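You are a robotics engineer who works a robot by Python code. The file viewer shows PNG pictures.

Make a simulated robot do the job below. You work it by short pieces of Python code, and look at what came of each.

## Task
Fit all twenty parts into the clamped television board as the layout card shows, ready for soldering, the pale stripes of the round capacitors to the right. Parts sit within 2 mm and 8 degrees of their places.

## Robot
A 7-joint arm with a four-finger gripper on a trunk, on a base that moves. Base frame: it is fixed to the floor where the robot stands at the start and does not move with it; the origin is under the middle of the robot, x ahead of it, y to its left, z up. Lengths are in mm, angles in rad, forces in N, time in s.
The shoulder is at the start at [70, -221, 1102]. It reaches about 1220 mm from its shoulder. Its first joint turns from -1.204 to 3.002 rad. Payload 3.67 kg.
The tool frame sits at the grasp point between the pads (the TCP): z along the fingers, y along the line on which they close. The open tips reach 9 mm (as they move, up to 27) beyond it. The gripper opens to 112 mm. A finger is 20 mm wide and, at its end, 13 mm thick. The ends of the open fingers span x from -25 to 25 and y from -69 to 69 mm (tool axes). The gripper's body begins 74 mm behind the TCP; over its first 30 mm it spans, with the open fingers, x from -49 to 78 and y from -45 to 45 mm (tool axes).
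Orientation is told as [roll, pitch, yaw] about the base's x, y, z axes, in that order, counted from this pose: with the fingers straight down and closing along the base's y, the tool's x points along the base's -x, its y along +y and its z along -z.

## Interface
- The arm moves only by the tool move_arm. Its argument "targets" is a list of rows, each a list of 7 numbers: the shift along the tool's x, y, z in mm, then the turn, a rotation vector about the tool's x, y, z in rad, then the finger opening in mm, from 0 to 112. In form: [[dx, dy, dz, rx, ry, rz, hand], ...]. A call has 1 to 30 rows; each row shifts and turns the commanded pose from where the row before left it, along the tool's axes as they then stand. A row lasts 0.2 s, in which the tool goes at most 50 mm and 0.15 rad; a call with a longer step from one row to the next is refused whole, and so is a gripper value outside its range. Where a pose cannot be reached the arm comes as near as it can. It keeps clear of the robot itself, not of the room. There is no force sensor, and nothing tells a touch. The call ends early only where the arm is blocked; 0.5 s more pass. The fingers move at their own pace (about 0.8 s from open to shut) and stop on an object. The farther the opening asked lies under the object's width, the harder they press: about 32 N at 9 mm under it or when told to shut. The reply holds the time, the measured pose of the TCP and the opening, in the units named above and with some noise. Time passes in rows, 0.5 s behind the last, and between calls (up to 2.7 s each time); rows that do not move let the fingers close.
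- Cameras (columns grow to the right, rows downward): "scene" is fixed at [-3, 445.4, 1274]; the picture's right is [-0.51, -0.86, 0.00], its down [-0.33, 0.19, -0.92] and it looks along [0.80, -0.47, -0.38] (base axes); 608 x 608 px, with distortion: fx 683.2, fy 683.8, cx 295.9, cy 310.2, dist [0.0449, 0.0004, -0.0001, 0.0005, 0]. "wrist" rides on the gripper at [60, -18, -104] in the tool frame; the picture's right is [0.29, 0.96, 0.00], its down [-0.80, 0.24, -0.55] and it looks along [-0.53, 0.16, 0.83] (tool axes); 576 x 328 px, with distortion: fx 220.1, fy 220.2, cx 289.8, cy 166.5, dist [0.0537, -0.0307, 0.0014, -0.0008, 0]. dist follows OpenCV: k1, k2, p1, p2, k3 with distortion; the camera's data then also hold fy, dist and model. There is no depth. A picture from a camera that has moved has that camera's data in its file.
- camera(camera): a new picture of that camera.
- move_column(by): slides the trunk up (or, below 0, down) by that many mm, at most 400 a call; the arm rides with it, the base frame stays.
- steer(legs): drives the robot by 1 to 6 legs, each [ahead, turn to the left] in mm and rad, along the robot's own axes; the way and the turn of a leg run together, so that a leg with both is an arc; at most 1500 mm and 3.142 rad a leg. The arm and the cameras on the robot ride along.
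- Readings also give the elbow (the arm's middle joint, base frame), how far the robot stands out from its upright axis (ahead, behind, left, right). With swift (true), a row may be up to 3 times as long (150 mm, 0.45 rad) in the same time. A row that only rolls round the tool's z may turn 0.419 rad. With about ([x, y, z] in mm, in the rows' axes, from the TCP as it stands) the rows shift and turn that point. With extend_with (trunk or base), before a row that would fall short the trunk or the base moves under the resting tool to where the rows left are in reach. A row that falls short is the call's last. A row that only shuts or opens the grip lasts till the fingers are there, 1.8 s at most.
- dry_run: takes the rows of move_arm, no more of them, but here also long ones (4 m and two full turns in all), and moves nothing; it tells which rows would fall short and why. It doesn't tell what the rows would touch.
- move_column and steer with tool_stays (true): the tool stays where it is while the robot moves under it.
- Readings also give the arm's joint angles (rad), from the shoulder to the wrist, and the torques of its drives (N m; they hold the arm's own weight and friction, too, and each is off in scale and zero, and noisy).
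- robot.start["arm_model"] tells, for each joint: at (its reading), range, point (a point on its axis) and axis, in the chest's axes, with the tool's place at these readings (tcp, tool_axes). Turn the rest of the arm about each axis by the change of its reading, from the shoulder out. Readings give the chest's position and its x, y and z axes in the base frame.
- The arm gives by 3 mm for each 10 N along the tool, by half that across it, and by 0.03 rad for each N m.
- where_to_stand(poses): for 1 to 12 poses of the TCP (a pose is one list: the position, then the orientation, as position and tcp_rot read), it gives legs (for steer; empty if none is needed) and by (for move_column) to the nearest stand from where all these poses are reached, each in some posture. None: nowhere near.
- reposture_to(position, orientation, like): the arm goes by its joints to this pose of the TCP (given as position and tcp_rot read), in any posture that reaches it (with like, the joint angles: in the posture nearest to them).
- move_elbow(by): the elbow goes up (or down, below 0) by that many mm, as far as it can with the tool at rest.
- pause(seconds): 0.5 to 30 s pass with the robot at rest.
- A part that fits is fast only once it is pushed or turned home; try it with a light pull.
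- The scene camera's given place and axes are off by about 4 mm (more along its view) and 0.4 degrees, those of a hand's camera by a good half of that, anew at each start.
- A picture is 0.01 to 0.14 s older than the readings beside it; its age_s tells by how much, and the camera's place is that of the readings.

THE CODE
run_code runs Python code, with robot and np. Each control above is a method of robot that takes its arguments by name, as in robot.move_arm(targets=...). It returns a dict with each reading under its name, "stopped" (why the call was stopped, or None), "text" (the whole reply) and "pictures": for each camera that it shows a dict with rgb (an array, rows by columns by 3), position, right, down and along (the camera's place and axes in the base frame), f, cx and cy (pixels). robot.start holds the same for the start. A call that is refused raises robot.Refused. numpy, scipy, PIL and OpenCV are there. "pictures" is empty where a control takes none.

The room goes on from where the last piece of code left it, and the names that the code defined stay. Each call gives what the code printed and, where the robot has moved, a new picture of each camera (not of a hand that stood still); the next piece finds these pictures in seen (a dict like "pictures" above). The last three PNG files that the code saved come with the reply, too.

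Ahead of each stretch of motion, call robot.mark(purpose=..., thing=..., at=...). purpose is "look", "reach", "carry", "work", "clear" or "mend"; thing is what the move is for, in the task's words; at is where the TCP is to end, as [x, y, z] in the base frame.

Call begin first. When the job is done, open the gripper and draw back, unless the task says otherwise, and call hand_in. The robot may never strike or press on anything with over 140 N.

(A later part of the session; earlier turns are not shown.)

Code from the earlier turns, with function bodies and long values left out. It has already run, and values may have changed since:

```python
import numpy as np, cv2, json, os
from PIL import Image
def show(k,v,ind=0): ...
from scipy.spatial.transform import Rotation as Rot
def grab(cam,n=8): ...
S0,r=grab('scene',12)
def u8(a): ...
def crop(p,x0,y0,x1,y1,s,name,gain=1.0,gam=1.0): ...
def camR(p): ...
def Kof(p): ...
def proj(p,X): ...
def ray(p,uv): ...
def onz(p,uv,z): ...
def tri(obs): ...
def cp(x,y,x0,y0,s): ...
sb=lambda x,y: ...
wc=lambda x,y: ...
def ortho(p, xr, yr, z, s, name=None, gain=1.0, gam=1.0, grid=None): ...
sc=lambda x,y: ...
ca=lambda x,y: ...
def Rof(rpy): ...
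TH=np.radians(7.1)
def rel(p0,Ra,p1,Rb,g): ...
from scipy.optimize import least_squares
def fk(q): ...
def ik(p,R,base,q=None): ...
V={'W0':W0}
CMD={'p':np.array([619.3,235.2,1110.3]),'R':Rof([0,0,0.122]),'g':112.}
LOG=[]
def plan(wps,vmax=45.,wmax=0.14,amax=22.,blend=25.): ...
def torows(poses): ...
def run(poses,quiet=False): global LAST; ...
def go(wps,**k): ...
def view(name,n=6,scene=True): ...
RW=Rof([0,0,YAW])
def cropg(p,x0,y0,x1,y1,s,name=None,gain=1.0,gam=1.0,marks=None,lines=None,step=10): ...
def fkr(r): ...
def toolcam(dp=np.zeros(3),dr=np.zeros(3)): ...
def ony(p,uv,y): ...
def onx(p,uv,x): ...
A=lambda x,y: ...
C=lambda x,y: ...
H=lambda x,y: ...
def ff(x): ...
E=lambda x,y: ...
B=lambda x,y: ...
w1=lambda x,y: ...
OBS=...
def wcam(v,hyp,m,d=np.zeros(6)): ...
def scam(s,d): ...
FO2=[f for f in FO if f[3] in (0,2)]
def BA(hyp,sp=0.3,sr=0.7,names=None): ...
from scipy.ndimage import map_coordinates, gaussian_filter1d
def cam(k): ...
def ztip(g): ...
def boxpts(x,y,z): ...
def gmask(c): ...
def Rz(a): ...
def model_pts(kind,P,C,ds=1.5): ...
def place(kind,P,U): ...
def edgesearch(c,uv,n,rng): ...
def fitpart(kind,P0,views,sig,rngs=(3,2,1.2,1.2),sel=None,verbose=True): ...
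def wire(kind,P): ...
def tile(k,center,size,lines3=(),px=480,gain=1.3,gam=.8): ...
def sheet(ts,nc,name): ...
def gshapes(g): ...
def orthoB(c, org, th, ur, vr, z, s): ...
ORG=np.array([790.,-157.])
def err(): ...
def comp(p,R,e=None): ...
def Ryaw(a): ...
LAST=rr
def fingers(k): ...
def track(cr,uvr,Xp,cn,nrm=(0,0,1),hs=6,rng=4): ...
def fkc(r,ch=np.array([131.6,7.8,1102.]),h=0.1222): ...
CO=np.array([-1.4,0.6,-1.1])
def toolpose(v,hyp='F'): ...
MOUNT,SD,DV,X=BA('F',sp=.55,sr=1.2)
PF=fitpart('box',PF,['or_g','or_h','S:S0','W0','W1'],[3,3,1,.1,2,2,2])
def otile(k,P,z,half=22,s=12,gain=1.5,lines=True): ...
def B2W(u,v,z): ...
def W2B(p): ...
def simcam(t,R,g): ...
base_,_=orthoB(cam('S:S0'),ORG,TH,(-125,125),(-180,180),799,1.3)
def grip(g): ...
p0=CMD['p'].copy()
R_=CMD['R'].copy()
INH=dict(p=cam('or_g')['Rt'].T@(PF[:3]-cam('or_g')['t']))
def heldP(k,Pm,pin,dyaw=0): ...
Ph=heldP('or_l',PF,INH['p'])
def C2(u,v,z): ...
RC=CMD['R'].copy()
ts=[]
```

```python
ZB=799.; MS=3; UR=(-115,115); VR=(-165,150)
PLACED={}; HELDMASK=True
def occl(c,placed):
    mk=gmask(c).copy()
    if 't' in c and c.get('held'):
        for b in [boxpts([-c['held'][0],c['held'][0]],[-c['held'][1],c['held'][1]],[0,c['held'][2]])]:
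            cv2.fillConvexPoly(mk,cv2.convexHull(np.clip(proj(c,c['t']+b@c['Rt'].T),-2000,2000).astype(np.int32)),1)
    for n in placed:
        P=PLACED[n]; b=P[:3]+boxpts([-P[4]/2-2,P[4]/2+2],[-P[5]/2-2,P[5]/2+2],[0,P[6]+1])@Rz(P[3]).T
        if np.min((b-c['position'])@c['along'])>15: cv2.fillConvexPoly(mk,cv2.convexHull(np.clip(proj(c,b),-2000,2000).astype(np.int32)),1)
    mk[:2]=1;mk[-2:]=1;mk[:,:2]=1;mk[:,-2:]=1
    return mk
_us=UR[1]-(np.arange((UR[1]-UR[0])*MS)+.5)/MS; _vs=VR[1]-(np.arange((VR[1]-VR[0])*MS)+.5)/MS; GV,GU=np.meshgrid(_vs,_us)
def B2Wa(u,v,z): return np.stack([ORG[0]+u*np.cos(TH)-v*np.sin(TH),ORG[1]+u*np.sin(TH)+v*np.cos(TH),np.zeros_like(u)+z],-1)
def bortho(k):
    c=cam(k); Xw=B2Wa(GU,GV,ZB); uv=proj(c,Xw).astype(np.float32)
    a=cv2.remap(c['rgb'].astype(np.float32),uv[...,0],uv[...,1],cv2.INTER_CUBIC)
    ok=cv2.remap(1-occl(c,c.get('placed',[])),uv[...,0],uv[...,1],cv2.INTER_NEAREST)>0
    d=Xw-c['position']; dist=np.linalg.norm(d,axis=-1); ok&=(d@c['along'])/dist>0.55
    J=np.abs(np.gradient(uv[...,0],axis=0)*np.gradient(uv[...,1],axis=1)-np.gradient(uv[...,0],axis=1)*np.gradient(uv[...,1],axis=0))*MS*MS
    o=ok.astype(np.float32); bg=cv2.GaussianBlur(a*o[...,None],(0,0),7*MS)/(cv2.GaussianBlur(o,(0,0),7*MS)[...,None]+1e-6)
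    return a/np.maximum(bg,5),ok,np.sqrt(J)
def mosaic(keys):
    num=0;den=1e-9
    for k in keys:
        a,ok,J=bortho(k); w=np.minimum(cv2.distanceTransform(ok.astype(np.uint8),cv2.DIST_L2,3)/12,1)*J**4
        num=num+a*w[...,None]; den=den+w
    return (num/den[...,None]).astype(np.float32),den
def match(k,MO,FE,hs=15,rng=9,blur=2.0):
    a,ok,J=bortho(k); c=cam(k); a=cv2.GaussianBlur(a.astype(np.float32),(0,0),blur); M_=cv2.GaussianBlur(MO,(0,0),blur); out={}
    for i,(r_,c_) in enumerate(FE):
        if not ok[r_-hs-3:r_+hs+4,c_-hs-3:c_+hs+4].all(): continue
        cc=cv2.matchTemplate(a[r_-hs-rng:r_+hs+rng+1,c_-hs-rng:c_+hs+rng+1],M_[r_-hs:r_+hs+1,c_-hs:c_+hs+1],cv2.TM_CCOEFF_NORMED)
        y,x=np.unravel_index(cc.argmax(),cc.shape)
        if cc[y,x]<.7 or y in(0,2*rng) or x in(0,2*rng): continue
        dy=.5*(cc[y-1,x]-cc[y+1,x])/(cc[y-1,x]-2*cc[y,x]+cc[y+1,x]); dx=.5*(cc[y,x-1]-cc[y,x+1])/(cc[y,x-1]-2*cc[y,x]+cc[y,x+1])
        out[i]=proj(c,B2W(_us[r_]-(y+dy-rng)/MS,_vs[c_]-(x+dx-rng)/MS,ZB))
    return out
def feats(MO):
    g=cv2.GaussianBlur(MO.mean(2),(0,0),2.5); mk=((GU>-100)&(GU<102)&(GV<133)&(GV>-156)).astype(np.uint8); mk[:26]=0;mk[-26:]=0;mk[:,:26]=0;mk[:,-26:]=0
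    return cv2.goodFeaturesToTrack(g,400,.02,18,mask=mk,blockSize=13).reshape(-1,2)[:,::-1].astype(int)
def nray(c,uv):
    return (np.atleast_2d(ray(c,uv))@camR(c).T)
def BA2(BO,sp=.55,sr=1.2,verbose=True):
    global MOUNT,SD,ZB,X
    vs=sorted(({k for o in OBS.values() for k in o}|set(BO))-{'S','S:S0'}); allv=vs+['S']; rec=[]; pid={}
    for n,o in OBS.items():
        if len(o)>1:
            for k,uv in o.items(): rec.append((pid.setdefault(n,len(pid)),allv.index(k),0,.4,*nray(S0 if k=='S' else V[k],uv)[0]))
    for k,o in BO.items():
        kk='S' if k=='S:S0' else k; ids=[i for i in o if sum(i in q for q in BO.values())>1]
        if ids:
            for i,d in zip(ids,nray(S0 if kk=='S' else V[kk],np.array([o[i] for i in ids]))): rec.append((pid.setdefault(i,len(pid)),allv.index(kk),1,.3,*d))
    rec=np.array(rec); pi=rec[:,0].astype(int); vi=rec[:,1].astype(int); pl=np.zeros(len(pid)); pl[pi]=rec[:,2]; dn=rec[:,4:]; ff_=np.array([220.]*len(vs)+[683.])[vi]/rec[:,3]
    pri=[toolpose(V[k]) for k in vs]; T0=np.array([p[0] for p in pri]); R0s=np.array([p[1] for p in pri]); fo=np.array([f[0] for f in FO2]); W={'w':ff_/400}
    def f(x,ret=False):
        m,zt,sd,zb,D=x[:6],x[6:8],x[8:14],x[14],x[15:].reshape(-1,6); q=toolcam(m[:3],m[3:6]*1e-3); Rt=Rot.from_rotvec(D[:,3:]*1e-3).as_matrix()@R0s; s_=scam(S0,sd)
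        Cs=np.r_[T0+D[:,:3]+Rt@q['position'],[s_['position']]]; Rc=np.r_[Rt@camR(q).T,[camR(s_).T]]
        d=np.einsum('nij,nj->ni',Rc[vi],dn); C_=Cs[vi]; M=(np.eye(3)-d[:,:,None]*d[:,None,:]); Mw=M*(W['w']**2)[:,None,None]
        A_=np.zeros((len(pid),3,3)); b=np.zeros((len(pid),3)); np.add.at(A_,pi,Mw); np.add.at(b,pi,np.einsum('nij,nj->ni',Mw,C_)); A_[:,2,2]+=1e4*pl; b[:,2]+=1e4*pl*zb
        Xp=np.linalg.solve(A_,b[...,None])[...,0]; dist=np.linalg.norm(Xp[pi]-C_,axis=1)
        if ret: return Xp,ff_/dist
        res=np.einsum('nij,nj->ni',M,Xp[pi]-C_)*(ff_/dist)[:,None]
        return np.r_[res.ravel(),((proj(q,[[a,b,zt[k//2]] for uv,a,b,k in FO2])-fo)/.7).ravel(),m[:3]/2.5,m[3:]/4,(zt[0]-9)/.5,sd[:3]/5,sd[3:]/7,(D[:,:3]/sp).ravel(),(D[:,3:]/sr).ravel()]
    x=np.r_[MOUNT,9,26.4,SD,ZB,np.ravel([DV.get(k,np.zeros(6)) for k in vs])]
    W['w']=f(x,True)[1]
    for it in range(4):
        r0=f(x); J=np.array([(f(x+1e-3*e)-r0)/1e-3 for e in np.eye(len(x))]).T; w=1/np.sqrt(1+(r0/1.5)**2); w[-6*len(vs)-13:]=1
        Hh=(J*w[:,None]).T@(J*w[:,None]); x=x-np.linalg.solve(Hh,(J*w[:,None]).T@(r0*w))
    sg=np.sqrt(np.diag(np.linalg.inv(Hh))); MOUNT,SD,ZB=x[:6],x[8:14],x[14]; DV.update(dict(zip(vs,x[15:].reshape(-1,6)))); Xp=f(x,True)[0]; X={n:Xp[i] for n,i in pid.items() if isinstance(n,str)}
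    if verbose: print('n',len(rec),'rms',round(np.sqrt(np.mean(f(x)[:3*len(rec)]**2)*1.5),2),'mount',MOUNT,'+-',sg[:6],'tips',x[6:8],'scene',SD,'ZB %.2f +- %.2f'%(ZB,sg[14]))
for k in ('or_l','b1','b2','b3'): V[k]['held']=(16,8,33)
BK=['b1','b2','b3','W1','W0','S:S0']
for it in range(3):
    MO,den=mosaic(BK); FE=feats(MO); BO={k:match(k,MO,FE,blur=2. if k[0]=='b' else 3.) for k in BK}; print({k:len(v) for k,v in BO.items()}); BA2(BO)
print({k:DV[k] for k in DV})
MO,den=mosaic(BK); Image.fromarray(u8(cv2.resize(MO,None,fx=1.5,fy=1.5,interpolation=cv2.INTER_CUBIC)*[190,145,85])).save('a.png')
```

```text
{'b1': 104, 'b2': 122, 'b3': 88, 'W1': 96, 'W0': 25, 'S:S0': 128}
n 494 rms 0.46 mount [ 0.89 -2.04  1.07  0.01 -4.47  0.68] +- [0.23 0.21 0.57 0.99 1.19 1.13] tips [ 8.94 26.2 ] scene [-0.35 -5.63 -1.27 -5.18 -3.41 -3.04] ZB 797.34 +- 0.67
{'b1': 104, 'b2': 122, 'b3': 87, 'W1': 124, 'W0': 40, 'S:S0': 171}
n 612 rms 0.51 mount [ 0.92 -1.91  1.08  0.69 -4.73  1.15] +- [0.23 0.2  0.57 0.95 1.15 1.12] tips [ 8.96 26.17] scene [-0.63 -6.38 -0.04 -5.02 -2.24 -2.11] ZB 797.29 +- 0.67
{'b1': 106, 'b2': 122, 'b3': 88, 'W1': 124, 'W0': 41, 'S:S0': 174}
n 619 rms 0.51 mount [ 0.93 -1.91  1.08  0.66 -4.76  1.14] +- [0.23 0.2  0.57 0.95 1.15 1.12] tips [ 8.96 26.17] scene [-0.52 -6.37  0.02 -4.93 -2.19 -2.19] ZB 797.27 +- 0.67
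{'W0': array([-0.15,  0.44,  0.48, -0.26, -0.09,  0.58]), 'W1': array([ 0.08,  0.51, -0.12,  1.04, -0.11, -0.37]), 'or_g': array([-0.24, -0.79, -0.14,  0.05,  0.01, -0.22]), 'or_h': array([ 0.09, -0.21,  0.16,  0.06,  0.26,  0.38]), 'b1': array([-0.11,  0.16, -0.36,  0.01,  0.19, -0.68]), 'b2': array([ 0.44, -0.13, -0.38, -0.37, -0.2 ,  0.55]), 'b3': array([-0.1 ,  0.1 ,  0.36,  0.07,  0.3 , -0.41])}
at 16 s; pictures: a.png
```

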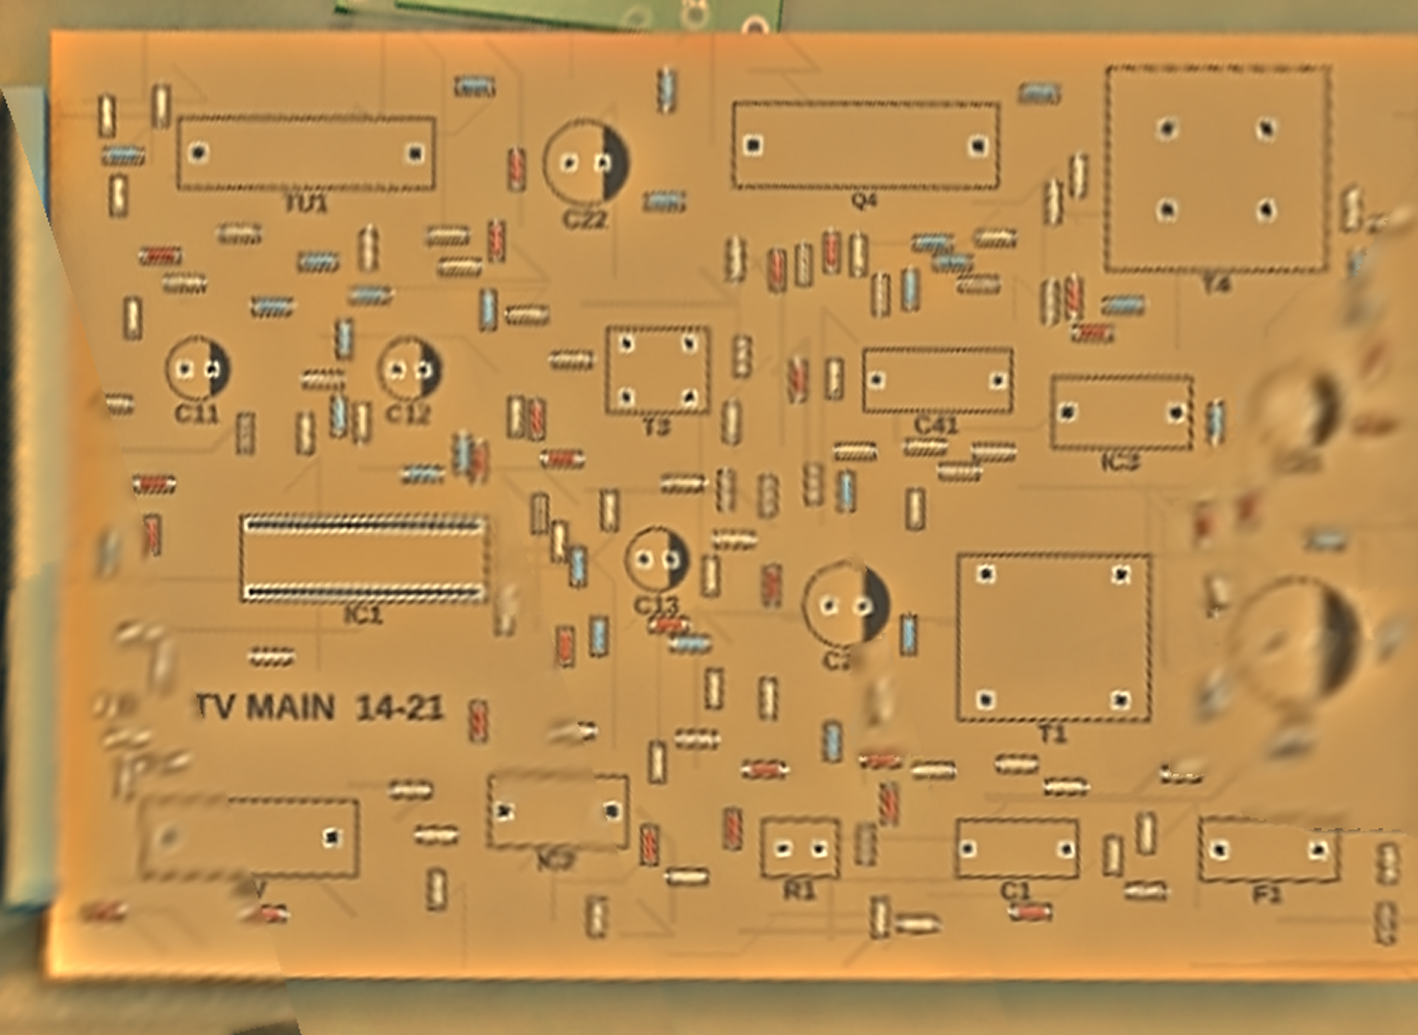

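```python
mp=lambda x,y:np.array([115-(y+.5)/4.5,150-(x+.5)/4.5])
HO=dict(tuner=[(198,153),(415,153)],C22=[(569,162),(603,162)],wide=[(753,145),(978,145)],fly=[(1167,128),(1267,128),(1167,209),(1267,209)],
 C11=[(185,369),(212,369)],C12=[(396,370),(423,370)],driver=[(626,343),(689,343),(626,398),(689,398)],red=[(876,380),(998,380)],IC3=[(1068,412),(1176,412)],C23=[(1280,408),(1314,408)],
 C13=[(644,559),(671,559)],C21=[(829,605),(863,605)],trafo=[(986,574),(1121,574),(986,700),(1121,700)],brown=[(1272,641),(1318,641)],
 jacks=[(170,837),(332,837)],IC2=[(504,811),(612,811)],white=[(783,849),(819,849)],yellow=[(967,849),(1066,849)],fuse=[(1220,850),(1318,850)])
HO={k:np.array([mp(*q) for q in v]) for k,v in HO.items()}
OUT=dict(tuner=(15.5,57),wide=(18.7,59),fly=(44.5,49),driver=(19,22.7),red=(13.6,33),IC3=(15.7,31),trafo=(36.6,42.7),jacks=(17,48),IC2=(15.7,31),white=(12.8,17),yellow=(12.8,27),fuse=(13.6,30.6),chip=(18.9,54.7),C11=(14,),C12=(14,),C13=(14,),C21=(19,),C22=(19,),C23=(19,),brown=(28,))
SITE={k:v.mean(0) for k,v in HO.items()}; SITE['chip']=mp(364.5,558)
VR=(-182,152); _vs=VR[1]-(np.arange((VR[1]-VR[0])*MS)+.5)/MS; GV,GU=np.meshgrid(_vs,_us)
def msamp(img,u,v): return map_coordinates(img,[(UR[1]-u)*MS-.5,(VR[1]-v)*MS-.5],order=3,mode='nearest',prefilter=False)
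from scipy.optimize import minimize
def sites(MO,upd=True):
    g=MO[...,2]*.3+MO[...,1]*.4+MO[...,0]*.3; gs=cv2.GaussianBlur(g,(0,0),.8); a=np.linspace(0,2*np.pi,24,endpoint=False); out={}
    for k in SITE:
        c0=SITE[k]; ch_=None
        if k in HO:
            hs=[]
            for h in HO[k]:
                s=minimize(lambda x:msamp(gs,x[0]+.4*np.cos(a),x[1]+.4*np.sin(a)).mean()-msamp(gs,x[0]+1.8*np.cos(a),x[1]+1.8*np.sin(a)).mean(),h,method='Nelder-Mead',options=dict(initial_simplex=h+np.array([[0,0],[.3,0],[0,.3]]))); hs.append(s.x)
            hs=np.array(hs); ch_=hs.mean(0)
        if len(OUT[k])==2:
            d,l=OUT[k]; t=np.linspace(-.42,.42,40); e=[]; o=np.arange(-1.2,1.21,.05)
            for sg in (1,-1): e.append(sg*d/2+o[np.argmin([msamp(gs,c0[0]+sg*d/2+q+0*t,c0[1]+t*l).mean() for q in o])])
            for sg in (1,-1): e.append(sg*l/2+o[np.argmin([msamp(gs,c0[0]+t*d,c0[1]+sg*l/2+q+0*t).mean() for q in o])])
            co=c0+[(e[0]+e[1])/2,(e[2]+e[3])/2]; sz=(e[0]-e[1],e[2]-e[3])
        else:
            aa=np.linspace(-1.9,1.9,50); s=minimize(lambda x:msamp(gs,x[0]+x[2]*np.sin(aa),x[1]+x[2]*np.cos(aa)).mean(),[*c0,OUT[k][0]/2],method='Nelder-Mead',options=dict(initial_simplex=np.array([*c0,OUT[k][0]/2])+np.r_[np.zeros((1,3)),.3*np.eye(3)])); co=s.x[:2]; sz=(2*s.x[2],)
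        out[k]=(ch_,co); print('%-7s'%k,'holes',ch_,'outline',co,np.array(sz),'' if ch_ is None else 'pitch %s'%(hs[0]-hs[-1]))
    return out
MO,den=mosaic(BK); ST=sites(MO)
```

```text
tuner   holes [80.94 81.81] outline [80.96 81.93] [15.55 56.7 ] pitch [ 0.21 48.21]
C22     holes [78.77 19.84] outline [78.73 19.8 ] [18.46] pitch [-0.06  7.35]
wide    holes [ 82.64 -42.39] outline [ 82.67 -42.42] [18.6  58.75] pitch [ 0.23 50.03]
fly     holes [  77.39 -120.43] outline [  77.32 -120.48] [44.95 48.85] pitch [18.04 21.94]
C11     holes [ 33.01 106.03] outline [ 32.96 106.13] [13.54] pitch [0.05 5.88]
C12     holes [32.84 58.96] outline [32.87 58.85] [13.55] pitch [0.14 5.77]
driver  holes [32.68  3.81] outline [32.61  3.78] [18.7 22.5] pitch [11.91 13.98]
red     holes [ 30.5  -58.27] outline [ 30.42 -58.38] [13.75 32.8 ] pitch [ 0.16 27.04]
IC3     holes [ 23.28 -99.3 ] outline [ 23.23 -99.29] [15.7 30.7] pitch [ 0.06 24.21]
C23     holes [  26.21 -138.57] outline [  22.98 -139.38] [21.09] pitch [-6.74 10.51]
C13     holes [-9.29  4.03] outline [-9.39  3.84] [13.72] pitch [0.02 5.84]
C21     holes [-19.64 -37.91] outline [-19.57 -37.9 ] [18.51] pitch [0.24 7.29]
trafo   holes [-26.63 -84.12] outline [-26.72 -84.17] [36.7 42.5] pitch [28.11 29.96]
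brown   holes [ -27.57 -138.75] outline [ -27.94 -138.3 ] [28.12] pitch [-1.38 11.24]
jacks   holes [-71.19  94.44] outline [-71.29  94.46] [16.85 47.6 ] pitch [-0.13 36.54]
IC2     holes [-65.26  25.99] outline [-65.36  25.89] [15.85 30.6 ] pitch [-0.04 24.07]
white   holes [-73.57 -27.94] outline [-73.55 -27.86] [12.65 16.8 ] pitch [0.09 7.96]
yellow  holes [-73.66 -76.  ] outline [-73.63 -76.08] [12.7  26.85] pitch [ 0.15 21.94]
fuse    holes [ -73.91 -132.02] outline [ -73.9  -132.04] [13.6  30.55] pitch [ 0.01 22.01]
chip    holes None outline [-9.16 69.01] [19.5  54.75]
at 16 s; pictures: none, as the robot has not moved
```

```python
for k,(h,o) in ST.items():
    if k not in('C23','brown'): SITE[k]=o if h is None else (h+o)/2
THB=np.radians(6.9)
PF=fitpart('box',PF,['or_g','or_h','S:S0','W0','W1'],[3,3,1,.1,2,2,2]); c=cam('or_g'); pin=c['Rt'].T@(PF[:3]-c['t']); print('in tool at grasp',pin)
def tcam(k):
    o=dict(V[k]); o.update(toolcam(MOUNT[:3],MOUNT[3:]*1e-3)); return o
top=pin-[0,0,PF[6]]; u0=proj(tcam('or_g'),top+[0,1.2,0])
for k in ('or_l','b1','b3'):
    uv,q=track(tcam('or_g'),u0,top,tcam(k),hs=4,rng=2); print(k,uv-u0,q,onz(tcam(k),uv,top[2])-onz(tcam(k),u0,top[2]))
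def locate(k,MOs=None,verbose=True):
    """pose of view k from the board map plus its prior"""
    DV[k]=np.zeros(6); 
    for it in range(2):
        o=match(k,MO,FE,rng=9 if it==0 else 5); ids=list(o); Xw=np.array([B2W(_us[FE[i][0]],_vs[FE[i][1]],ZB) for i in ids]); uv=np.array([o[i] for i in ids])
        sg=np.r_[[.8]*3,[1.3]*3] if not V[k].get('contact') else np.r_[[1.]*3,[1.5]*3]
        s=least_squares(lambda d:np.r_[((proj(wcam(V[k],'F',MOUNT,d),Xw)-uv)/.3).ravel(),d/sg],DV[k],loss='soft_l1'); DV[k]=s.x
    c=cam(k); cov=np.linalg.inv(s.jac.T@s.jac)
    if verbose: print(k,'n',len(ids),'rms px %.2f'%(np.sqrt(np.mean(s.fun[:-6]**2))*.3),'corr',s.x,'true-cmd',c['t']-V[k]['cmd']['p'],'rot',Rot.from_matrix(c['Rt']@Ryaw(THB).T).as_rotvec()*1e3)
    return c
for it in range(1):
    FE=feats(MO); BO={k:match(k,MO,FE,blur=2. if k[0]=='b' else 3.) for k in BK}
c=cam('b3'); e=(c['t']-CMD['p'],c['Rt']@CMD['R'].T); print(e[0])
tg=B2W(*SITE['fuse'],ZB+12)-Ryaw(THB)@pin; pc,Rc=comp(tg,Ryaw(THB),e)
go([(pc+[3,0,14],Rc,2),(pc,Rc,2)],amax=14,blend=12)
view('fu_p'); V['fu_p']['held']=(16,8,33); c=locate('fu_p')
print('part base vs site',W2B(c['t']+c['Rt']@pin)-[*SITE['fuse'],ZB])
a,ok,J=bortho('fu_p'); Image.fromarray(u8(np.where(ok[...,None],a*.5+MO*.5,MO*.5)*[190,145,85])).save('a.png')
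```

```text
xyz [668.7  194.51 769.52] yaw 7.2 dims [12.23 28.44 17.97] rms 0.4 n [102, 50, 102, 102, 102]
in tool at grasp [-0.09 -0.42 31.28]
or_l [ 0.27 -0.84] 0.86239255253834 [ 0.59 -0.02  0.  ]
b1 [ 0.16 -0.86] 0.858745378758322 [ 0.59 -0.09 -0.  ]
b3 [ 0.26 -0.77] 0.8984342724339275 [ 0.55 -0.01 -0.  ]
[-1.03  1.23 -1.09]
t 16.9 rows 4 pos [733.7, -298.2, 839.6] err [-0.72  0.04 -2.03] rot err mrad [1.63 4.49 2.72] grip 13.4 stopped None
fu_p n 90 rms px 0.24 corr [-0.28  0.1  -0.34 -1.45  0.63 -1.78] true-cmd [-1.04  0.91 -1.84] rot [-2.8   7.44 -2.02]
part base vs site [-0.29 -0.38 11.26]
at 17 s; pictures: scene, wrist, a.png
```

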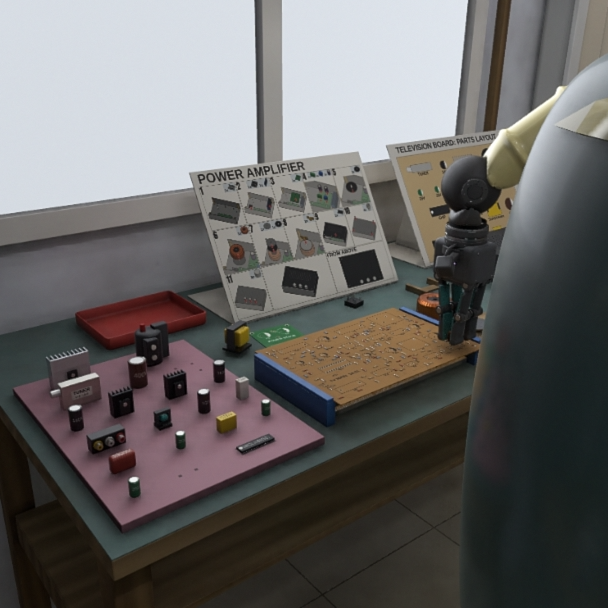

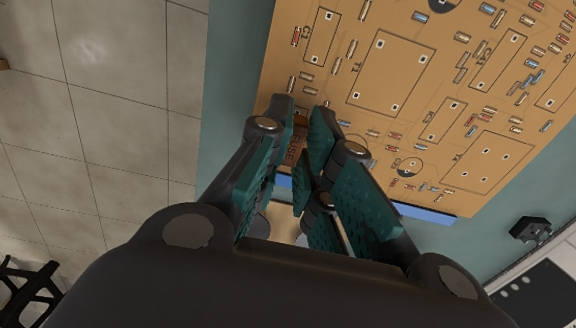

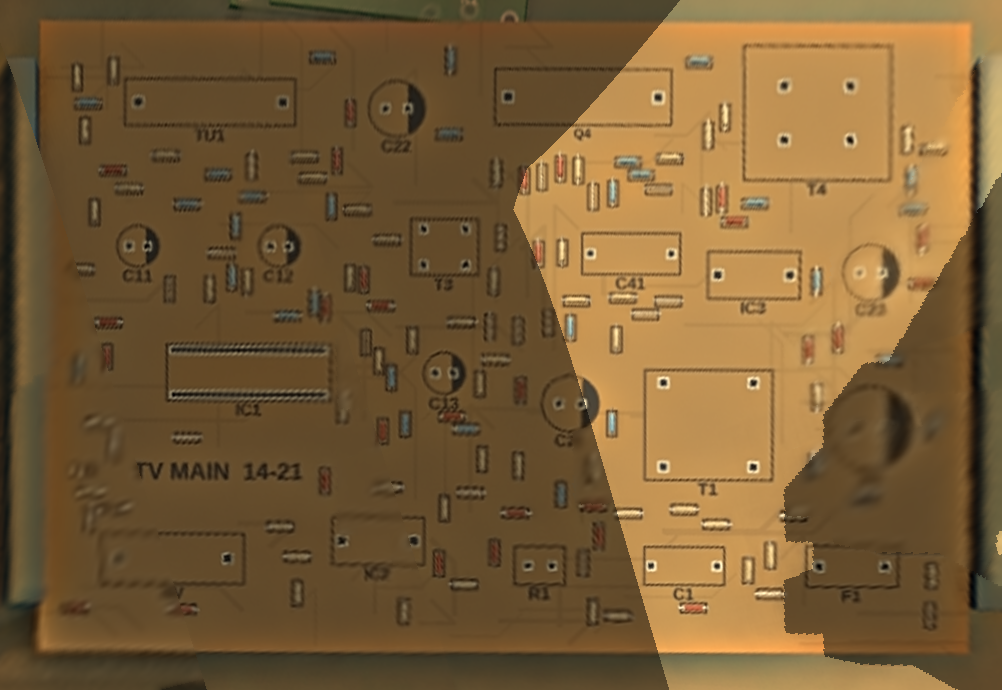

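```python
pin=pin+[.35,.05,.45]
off=W2B(c['t']+c['Rt']@pin)-[*SITE['fuse'],ZB]; print(off, LAST['joint torques'])
p0=CMD['p']-Rz(TH)@[off[0],off[1],0]; R_=CMD['R'].copy(); dz=off[2]+1.2
robot.mark(purpose='work',thing='fuse',at=(c['t']-Rz(TH)@off).tolist())
run([(p0-[0,0,dz*f],R_,2.) for f in (.25,.6,.87,1.)]); print(LAST['joint torques'])
view('fu_s'); V['fu_s']['held']=(16,8,33); V['fu_s']['contact']=True; c=locate('fu_s')
print('part base vs site',W2B(c['t']+c['Rt']@pin)-[*SITE['fuse'],ZB])
uv,q=track(tcam('fu_p'),proj(tcam('fu_p'),top+[.5,1.2,0]),top,tcam('fu_s'),hs=5,rng=3); print('slip px',uv-proj(tcam('fu_p'),top+[.5,1.2,0]),q)
Pt=np.r_[B2W(*SITE['fuse'],ZB),THB,PF[4:]]
sheet([tile('fu_s',Pt[:3]+[0,0,10],70,wire('box',Pt),px=700,gain=2),tile('S:fu_s',Pt[:3]+[0,0,10],110,wire('box',Pt),px=700)],2,'a.png')
```

```text
[-0.24 -0.03 10.81] [27.34, -21.84, 14.82, -1.58, -0.38, 0.0, 0.37]
t 17.8 rows 4 pos [733.2, -298.1, 832.0] err [-1.46  0.08  2.37] rot err mrad [ 2.23 -0.48  1.73] grip 13.4 stopped None
[24.22, -21.1, 12.82, -0.08, -0.14, 0.02, 0.33]
fu_s n 86 rms px 0.29 corr [-0.23  0.25  0.26 -1.63  1.07 -1.78] true-cmd [-1.6   1.25  2.43] rot [-2.94  3.41 -1.63]
part base vs site [-0.38  0.39  3.06]
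slip px [0.01 0.01] 0.9969498177192866
at 18 s; pictures: scene, wrist, a.png
```

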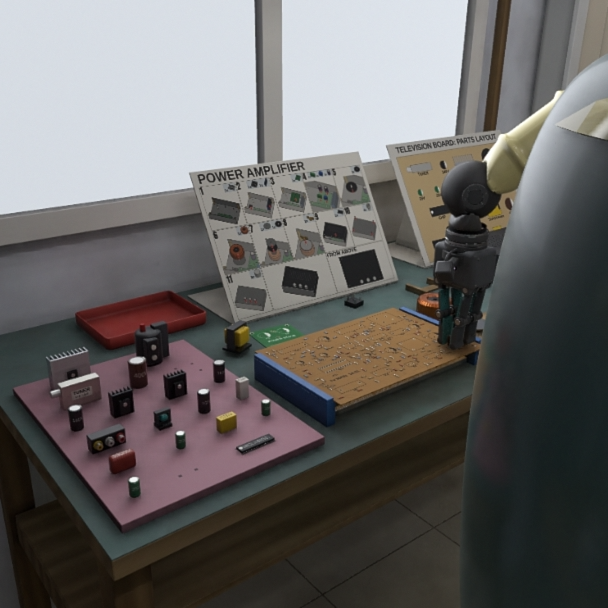

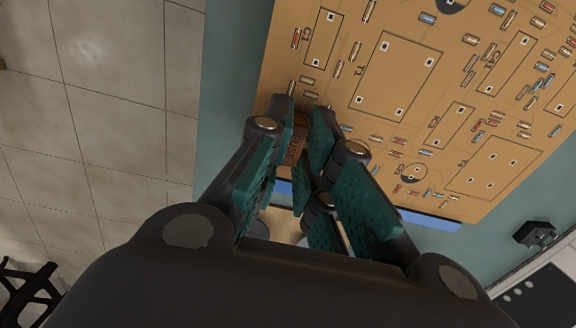

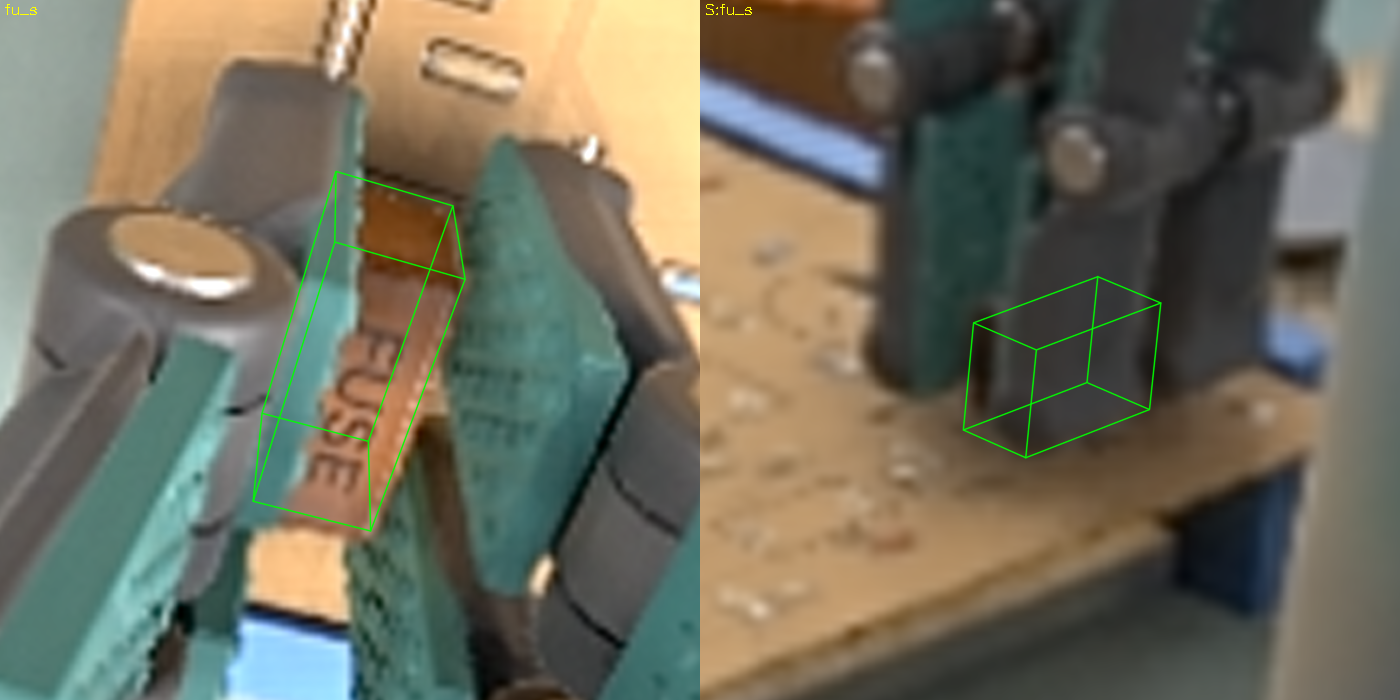

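```python
def jac(q):
    J=np.zeros((6,7)); p,R,_=fk(q)
    for i in range(7):
        d=np.zeros(7);d[i]=1e-5; p2,R2,_=fk(q+d); J[:3,i]=(p2-p)/1e-5/1000; J[3:,i]=Rot.from_matrix(R2@R.T).as_rotvec()/1e-5
    return J
def force(r0,r1):
    J=jac(np.array(r1['joint angles'])); dt=np.array(r1['joint torques'])-np.array(r0['joint torques'])
    F=np.linalg.lstsq(J[:3].T,-dt,rcond=None)[0]; return F,(-dt-J[:3].T@F)
print(force(LOG[-2]['r'],LOG[-1]['r']))
for L in LOG: print(L['r']['joint torques'],L['r']['joint angles'])
sheet([tile(k,Pt[:3]+[0,14,3],26,[],px=600,gain=2.2) for k in ('fu_p','fu_s')]+[tile('S:S0',[968,2,765],75,[],px=600,gain=2),tile('S:or_l',Ph[:3],50,[],px=600,gain=1.6)],2,'a.png')
Image.fromarray(u8(cv2.resize(V['b1']['rgb'],None,fx=2.5,fy=2.5,interpolation=cv2.INTER_CUBIC)*1.2)).save('b.png')
```

```text
(array([ 1.23, -0.82,  5.68]), array([-0.  ,  0.05,  0.02, -0.01,  0.01,  0.03,  0.04]))
[38.71, 10.63, 12.55, -5.01, -0.36, -0.06, 0.39] [2.243, 0.038, 0.815, 1.991, 2.122, 0.752, -0.134]
[39.34, 11.36, 12.27, -2.98, -0.36, -0.13, 0.37] [2.208, -0.019, 0.759, 2.007, 2.049, 0.667, -0.068]
[38.17, 11.12, 12.65, -4.34, -0.34, -0.01, 0.35] [2.257, 0.03, 0.81, 2.019, 2.105, 0.735, -0.112]
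[33.56, -10.63, 14.1, -3.74, -0.3, 0.02, 0.36] [2.457, 0.627, 0.478, 2.19, 1.981, 0.86, -0.562]
[31.27, -16.23, 14.71, -3.64, -0.41, 0.0, 0.38] [2.499, 0.761, 0.387, 2.154, 1.944, 0.916, -0.703]
[28.75, -21.34, 15.25, -2.55, -0.44, 0.01, 0.38] [2.55, 0.874, 0.276, 2.129, 1.892, 0.937, -0.819]
[27.34, -21.84, 14.82, -1.58, -0.38, 0.0, 0.37] [2.567, 0.911, 0.202, 2.203, 1.808, 0.901, -0.759]
[24.22, -21.1, 12.82, -0.08, -0.14, 0.02, 0.33] [2.552, 0.908, 0.202, 2.204, 1.791, 0.885, -0.745]
at 18 s; pictures: a.png, b.png
```

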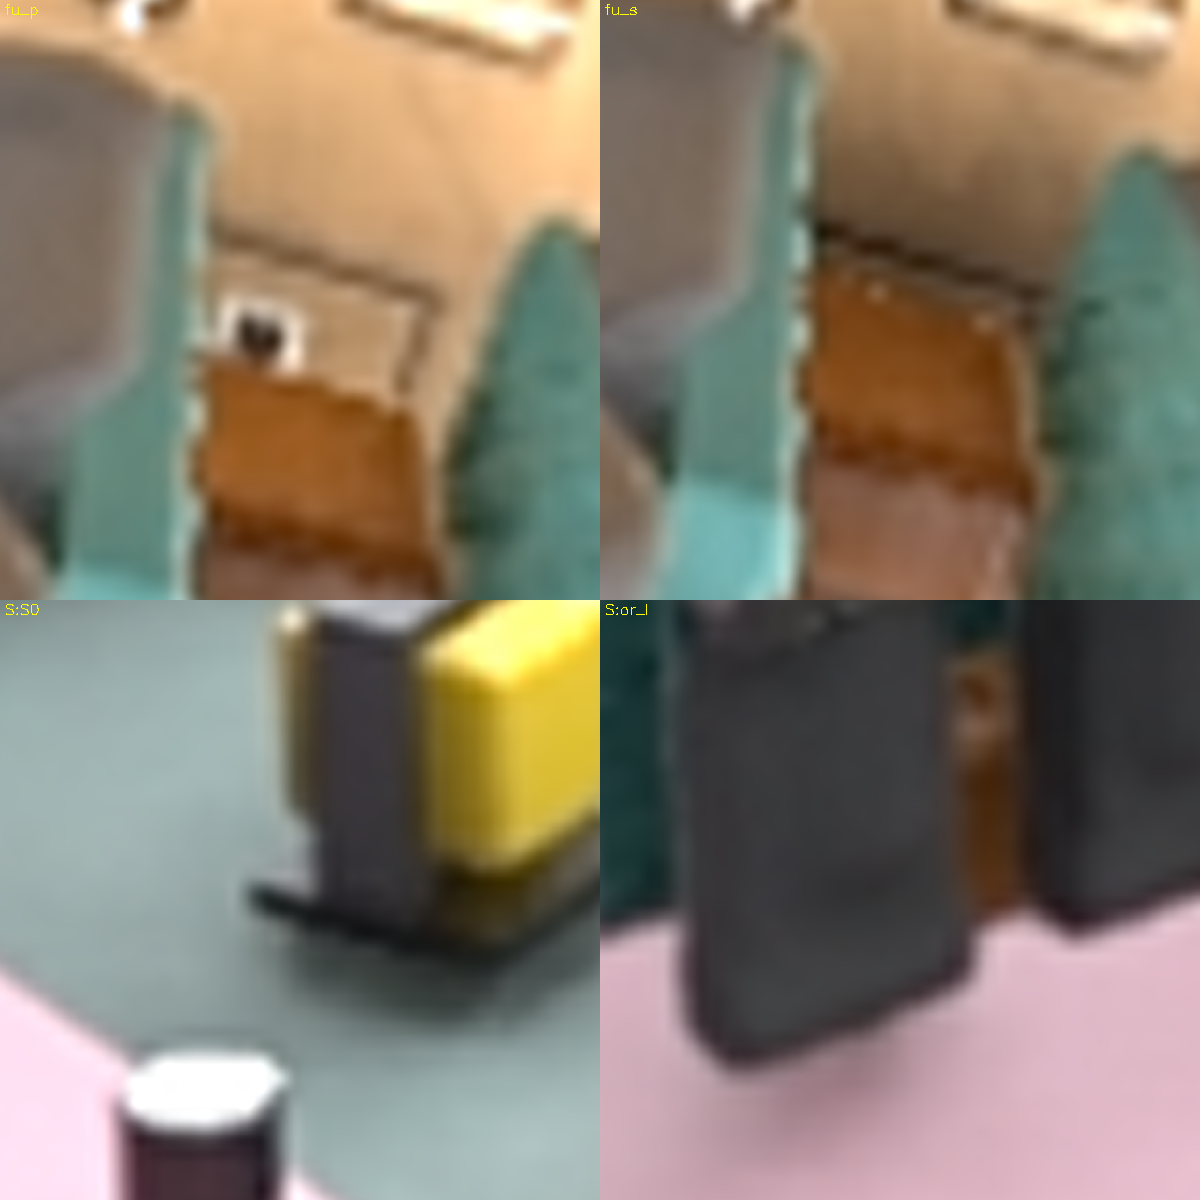

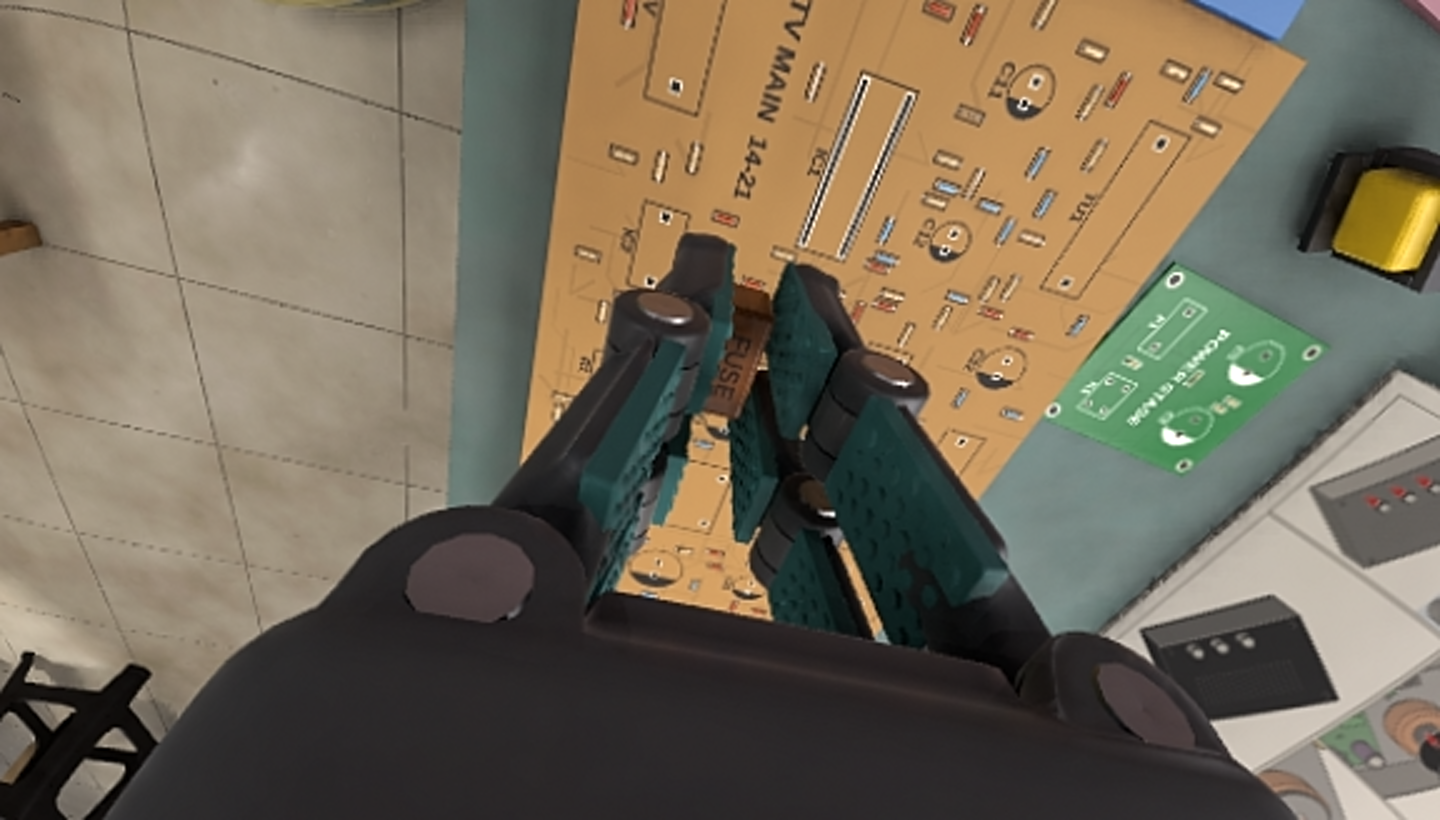

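```python
cb=cam('b1'); cs_=cam('S:S0'); F=lambda x,y:cp(x,y,0,0,2.5)
print('pcb',tri([(cb,F(1312,353)),(cs_,sb(1259,167))]),tri([(cb,F(1184,466)),(cs_,sb(1436,126))]))
cropg(cb,500,45,576,130,12,'a.png',2.2,.7)
cropg(cs_,215,312,260,362,22,'b.png',2.2,.7)
print('mat bottom',[ (z,onz(cs_,sb(616,1163),z)) for z in (755,757,759,761)],X['matNL'],X['matNR'],X['matFL'],X['hole'])
cl=cam('or_l'); print('foam hole',tri([(cl,np.array([296.3,97.])),(cam('S:or_l'),np.array([181.,475.]))]))
cropg(cam('S:or_l'),165,455,215,490,22,'c.png',1.5,.9)
```

```text
pcb (array([1021.36,  -72.  ,  758.96]), [array([-0.02, -0.  ]), array([-0.01, -0.01])]) (array([1021.08, -146.25,  759.49]), [array([-0.42, -0.07]), array([-0.17, -0.15])])
mat bottom [(755, array([621.53, 292.08, 755.  ])), (757, array([619.12, 292.64, 757.  ])), (759, array([616.71, 293.21, 759.  ])), (761, array([614.3 , 293.77, 761.  ]))] [616.3  293.53 769.75] [652.3    7.04 768.56] [1002.21  341.16  768.56] [937.88 106.91 770.02]
foam hole (array([668.23, 205.33, 769.16]), [array([-0.69,  1.1 ]), array([-0.79,  0.33])])
at 18 s; pictures: a.png, b.png, c.png
```

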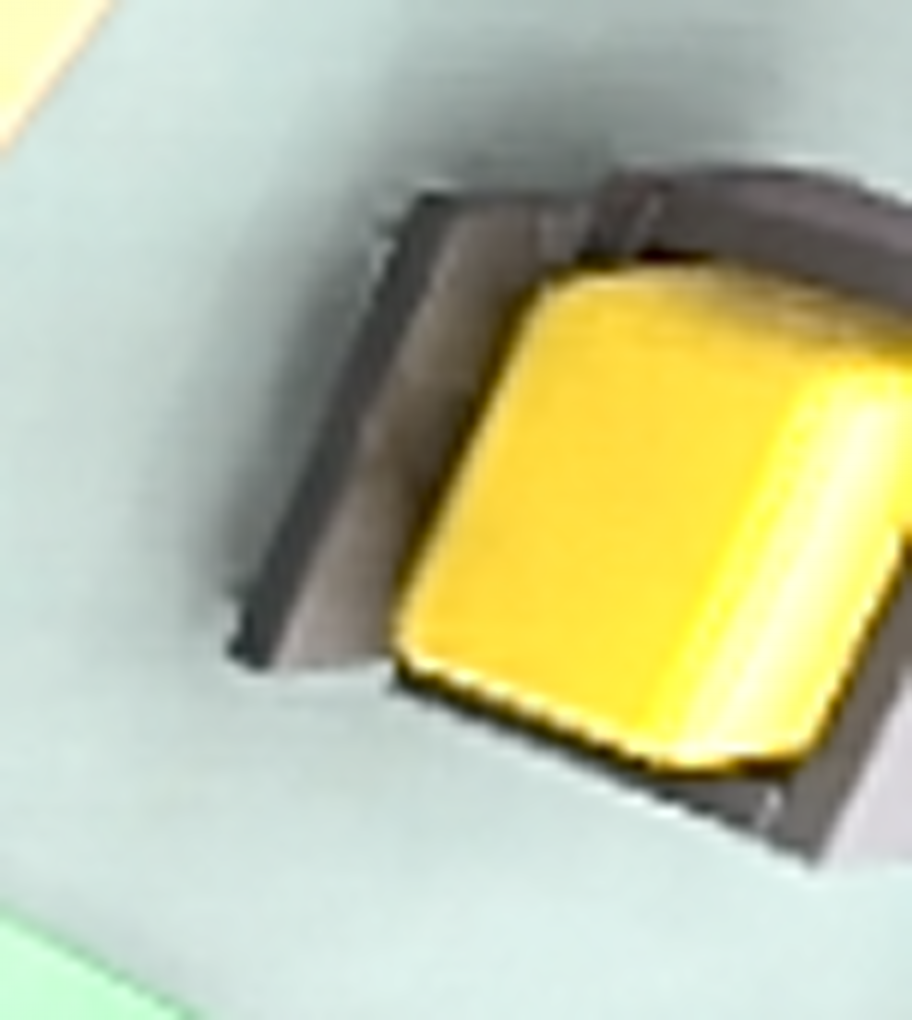

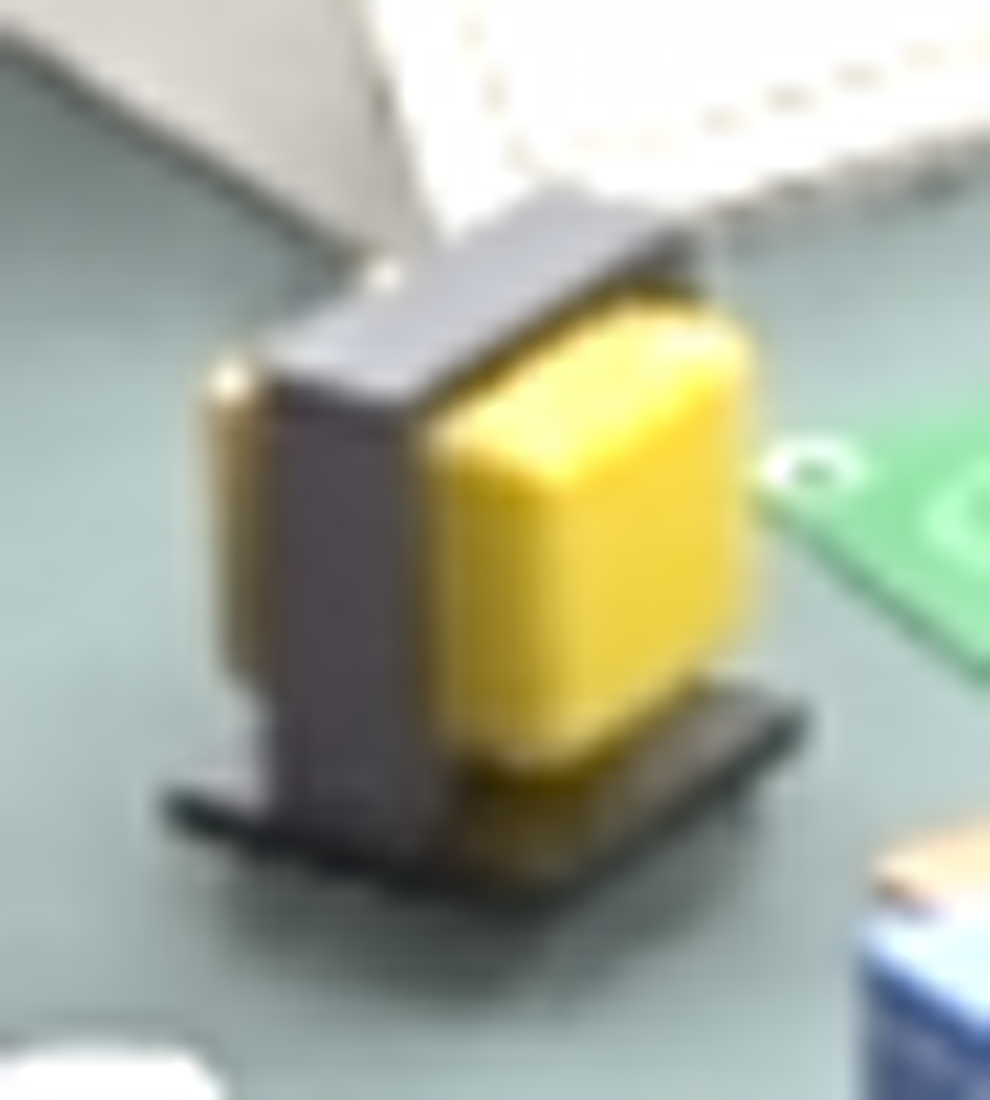

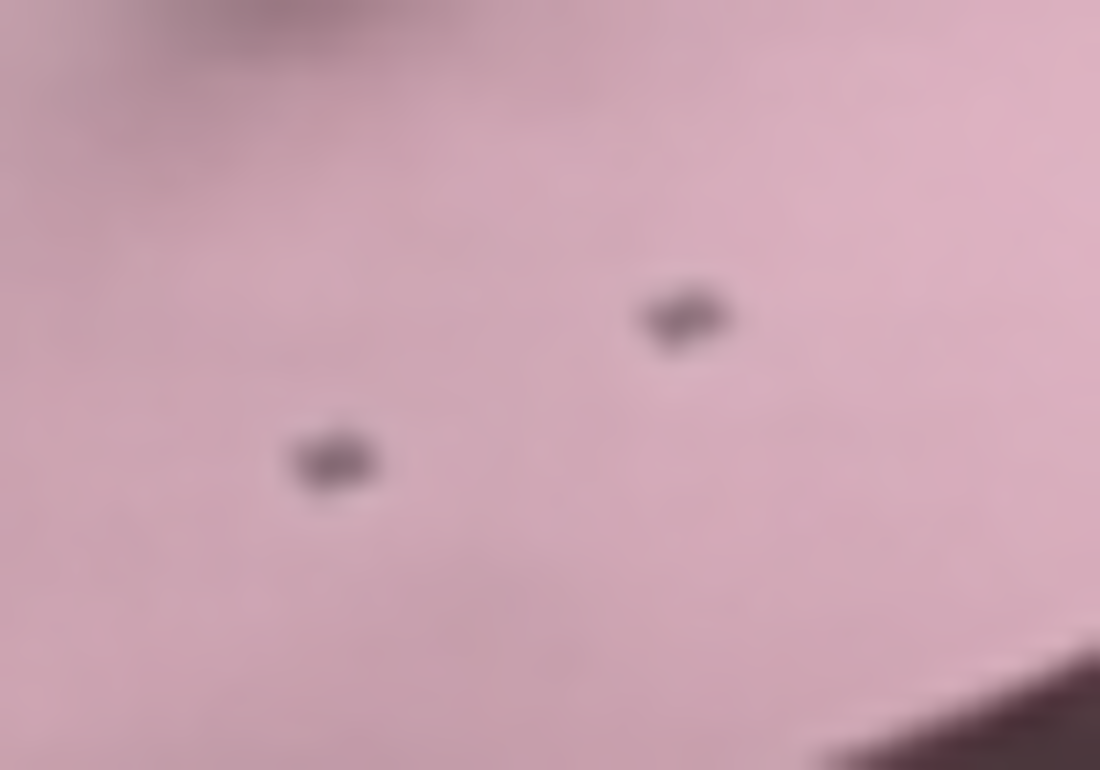

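```python
a_=lambda x,y:cp(x,y,500,45,12); b_=lambda x,y:cp(x,y,215,312,22)
for n,u,v in [('NR bottom',a_(224,655),b_(812,735)),('NL bottom',a_(415,197),b_(545,912)),('pin',a_(228,600),b_(735,828)),('NR top',a_(268,672),b_(812,705)),('core top NR',a_(815,868),b_(700,232))]:
    print(n,*tri([(cb,u),(cs_,v)]))
# the fuse's bottom edge and top in the tool frame against the board
for k in ('or_g','or_l','fu_p','fu_s'):
    c=cam(k); print(k,c['t'],V[k]['tcp'],toolpose(V[k],'B')[0],V[k]['cmd']['p'])
```

```text
NR bottom [962.15 -42.23 765.78] [array([0.4 , 0.02]), array([0.12, 0.13])]
NL bottom [944.22 -10.22 765.38] [array([ 0.83, -0.01]), array([0.24, 0.26])]
pin [967.29 -37.64 756.79] [array([0.12, 0.  ]), array([0.04, 0.04])]
NR top [963.22 -42.34 768.48] [array([-0.48, -0.03]), array([-0.14, -0.16])]
core top NR [974.66 -38.98 806.1 ] [array([-1.21, -0.25]), array([-0.27, -0.41])]
or_g [669.04 194.68 800.79] [669.7 195.3 800.6] [668.58 196.36 800.61] [670.97 194.17 802.7 ]
or_l [669.12 194.97 846.67] [669.8 194.7 846.5] [668.01 195.44 846.92] [670.97 194.17 847.7 ]
fu_p [ 733.38 -297.33  839.8 ] [ 733.7 -298.2  839.6] [ 734.26 -296.45  840.27] [ 734.42 -298.24  841.63]
fu_s [ 733.06 -296.93  832.05] [ 733.2 -298.1  832. ] [ 733.38 -296.26  831.59] [ 734.66 -298.18  829.63]
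at 18 s; pictures: none, as the robot has not moved
```

```python
p0=CMD['p'].copy(); R_=CMD['R'].copy(); r_free=LOG[-2]['r']
run([(p0-[0,0,d],R_,2.) for d in (3,6)]); print(force(r_free,LAST))
view('fu_s2'); V['fu_s2']['held']=(16,8,33); V['fu_s2']['contact']=True; c=locate('fu_s2')
print('part base vs site',W2B(c['t']+c['Rt']@pin)-[*SITE['fuse'],ZB])
uv,q=track(tcam('fu_p'),proj(tcam('fu_p'),top+[.5,1.2,0]),top,tcam('fu_s2'),hs=5,rng=3); print('slip px',uv-proj(tcam('fu_p'),top+[.5,1.2,0]),q)
sheet([tile(k,Pt[:3]+[0,14,3],36,[],px=600,gain=2.2) for k in ('fu_s','fu_s2')],2,'a.png')
```

```text
t 18.3 rows 2 pos [734.1, -298.0, 828.7] err [-0.56  0.18  5.07] rot err mrad [3.98 1.75 1.73] grip 13.4 stopped None
(array([-1.73, -2.53, 14.55]), array([ 0.05, -0.07, -0.1 ,  0.  ,  0.07, -0.13, -0.04]))
fu_s2 n 85 rms px 0.33 corr [-0.37  0.38 -0.46 -1.66  2.18  0.44] true-cmd [-1.5   1.47  5.26] rot [-2.28  5.95 -0.89]
part base vs site [-0.34  0.63 -0.1 ]
slip px [0.01 0.01] 0.9972885386439461
at 18 s; pictures: scene, wrist, a.png
```

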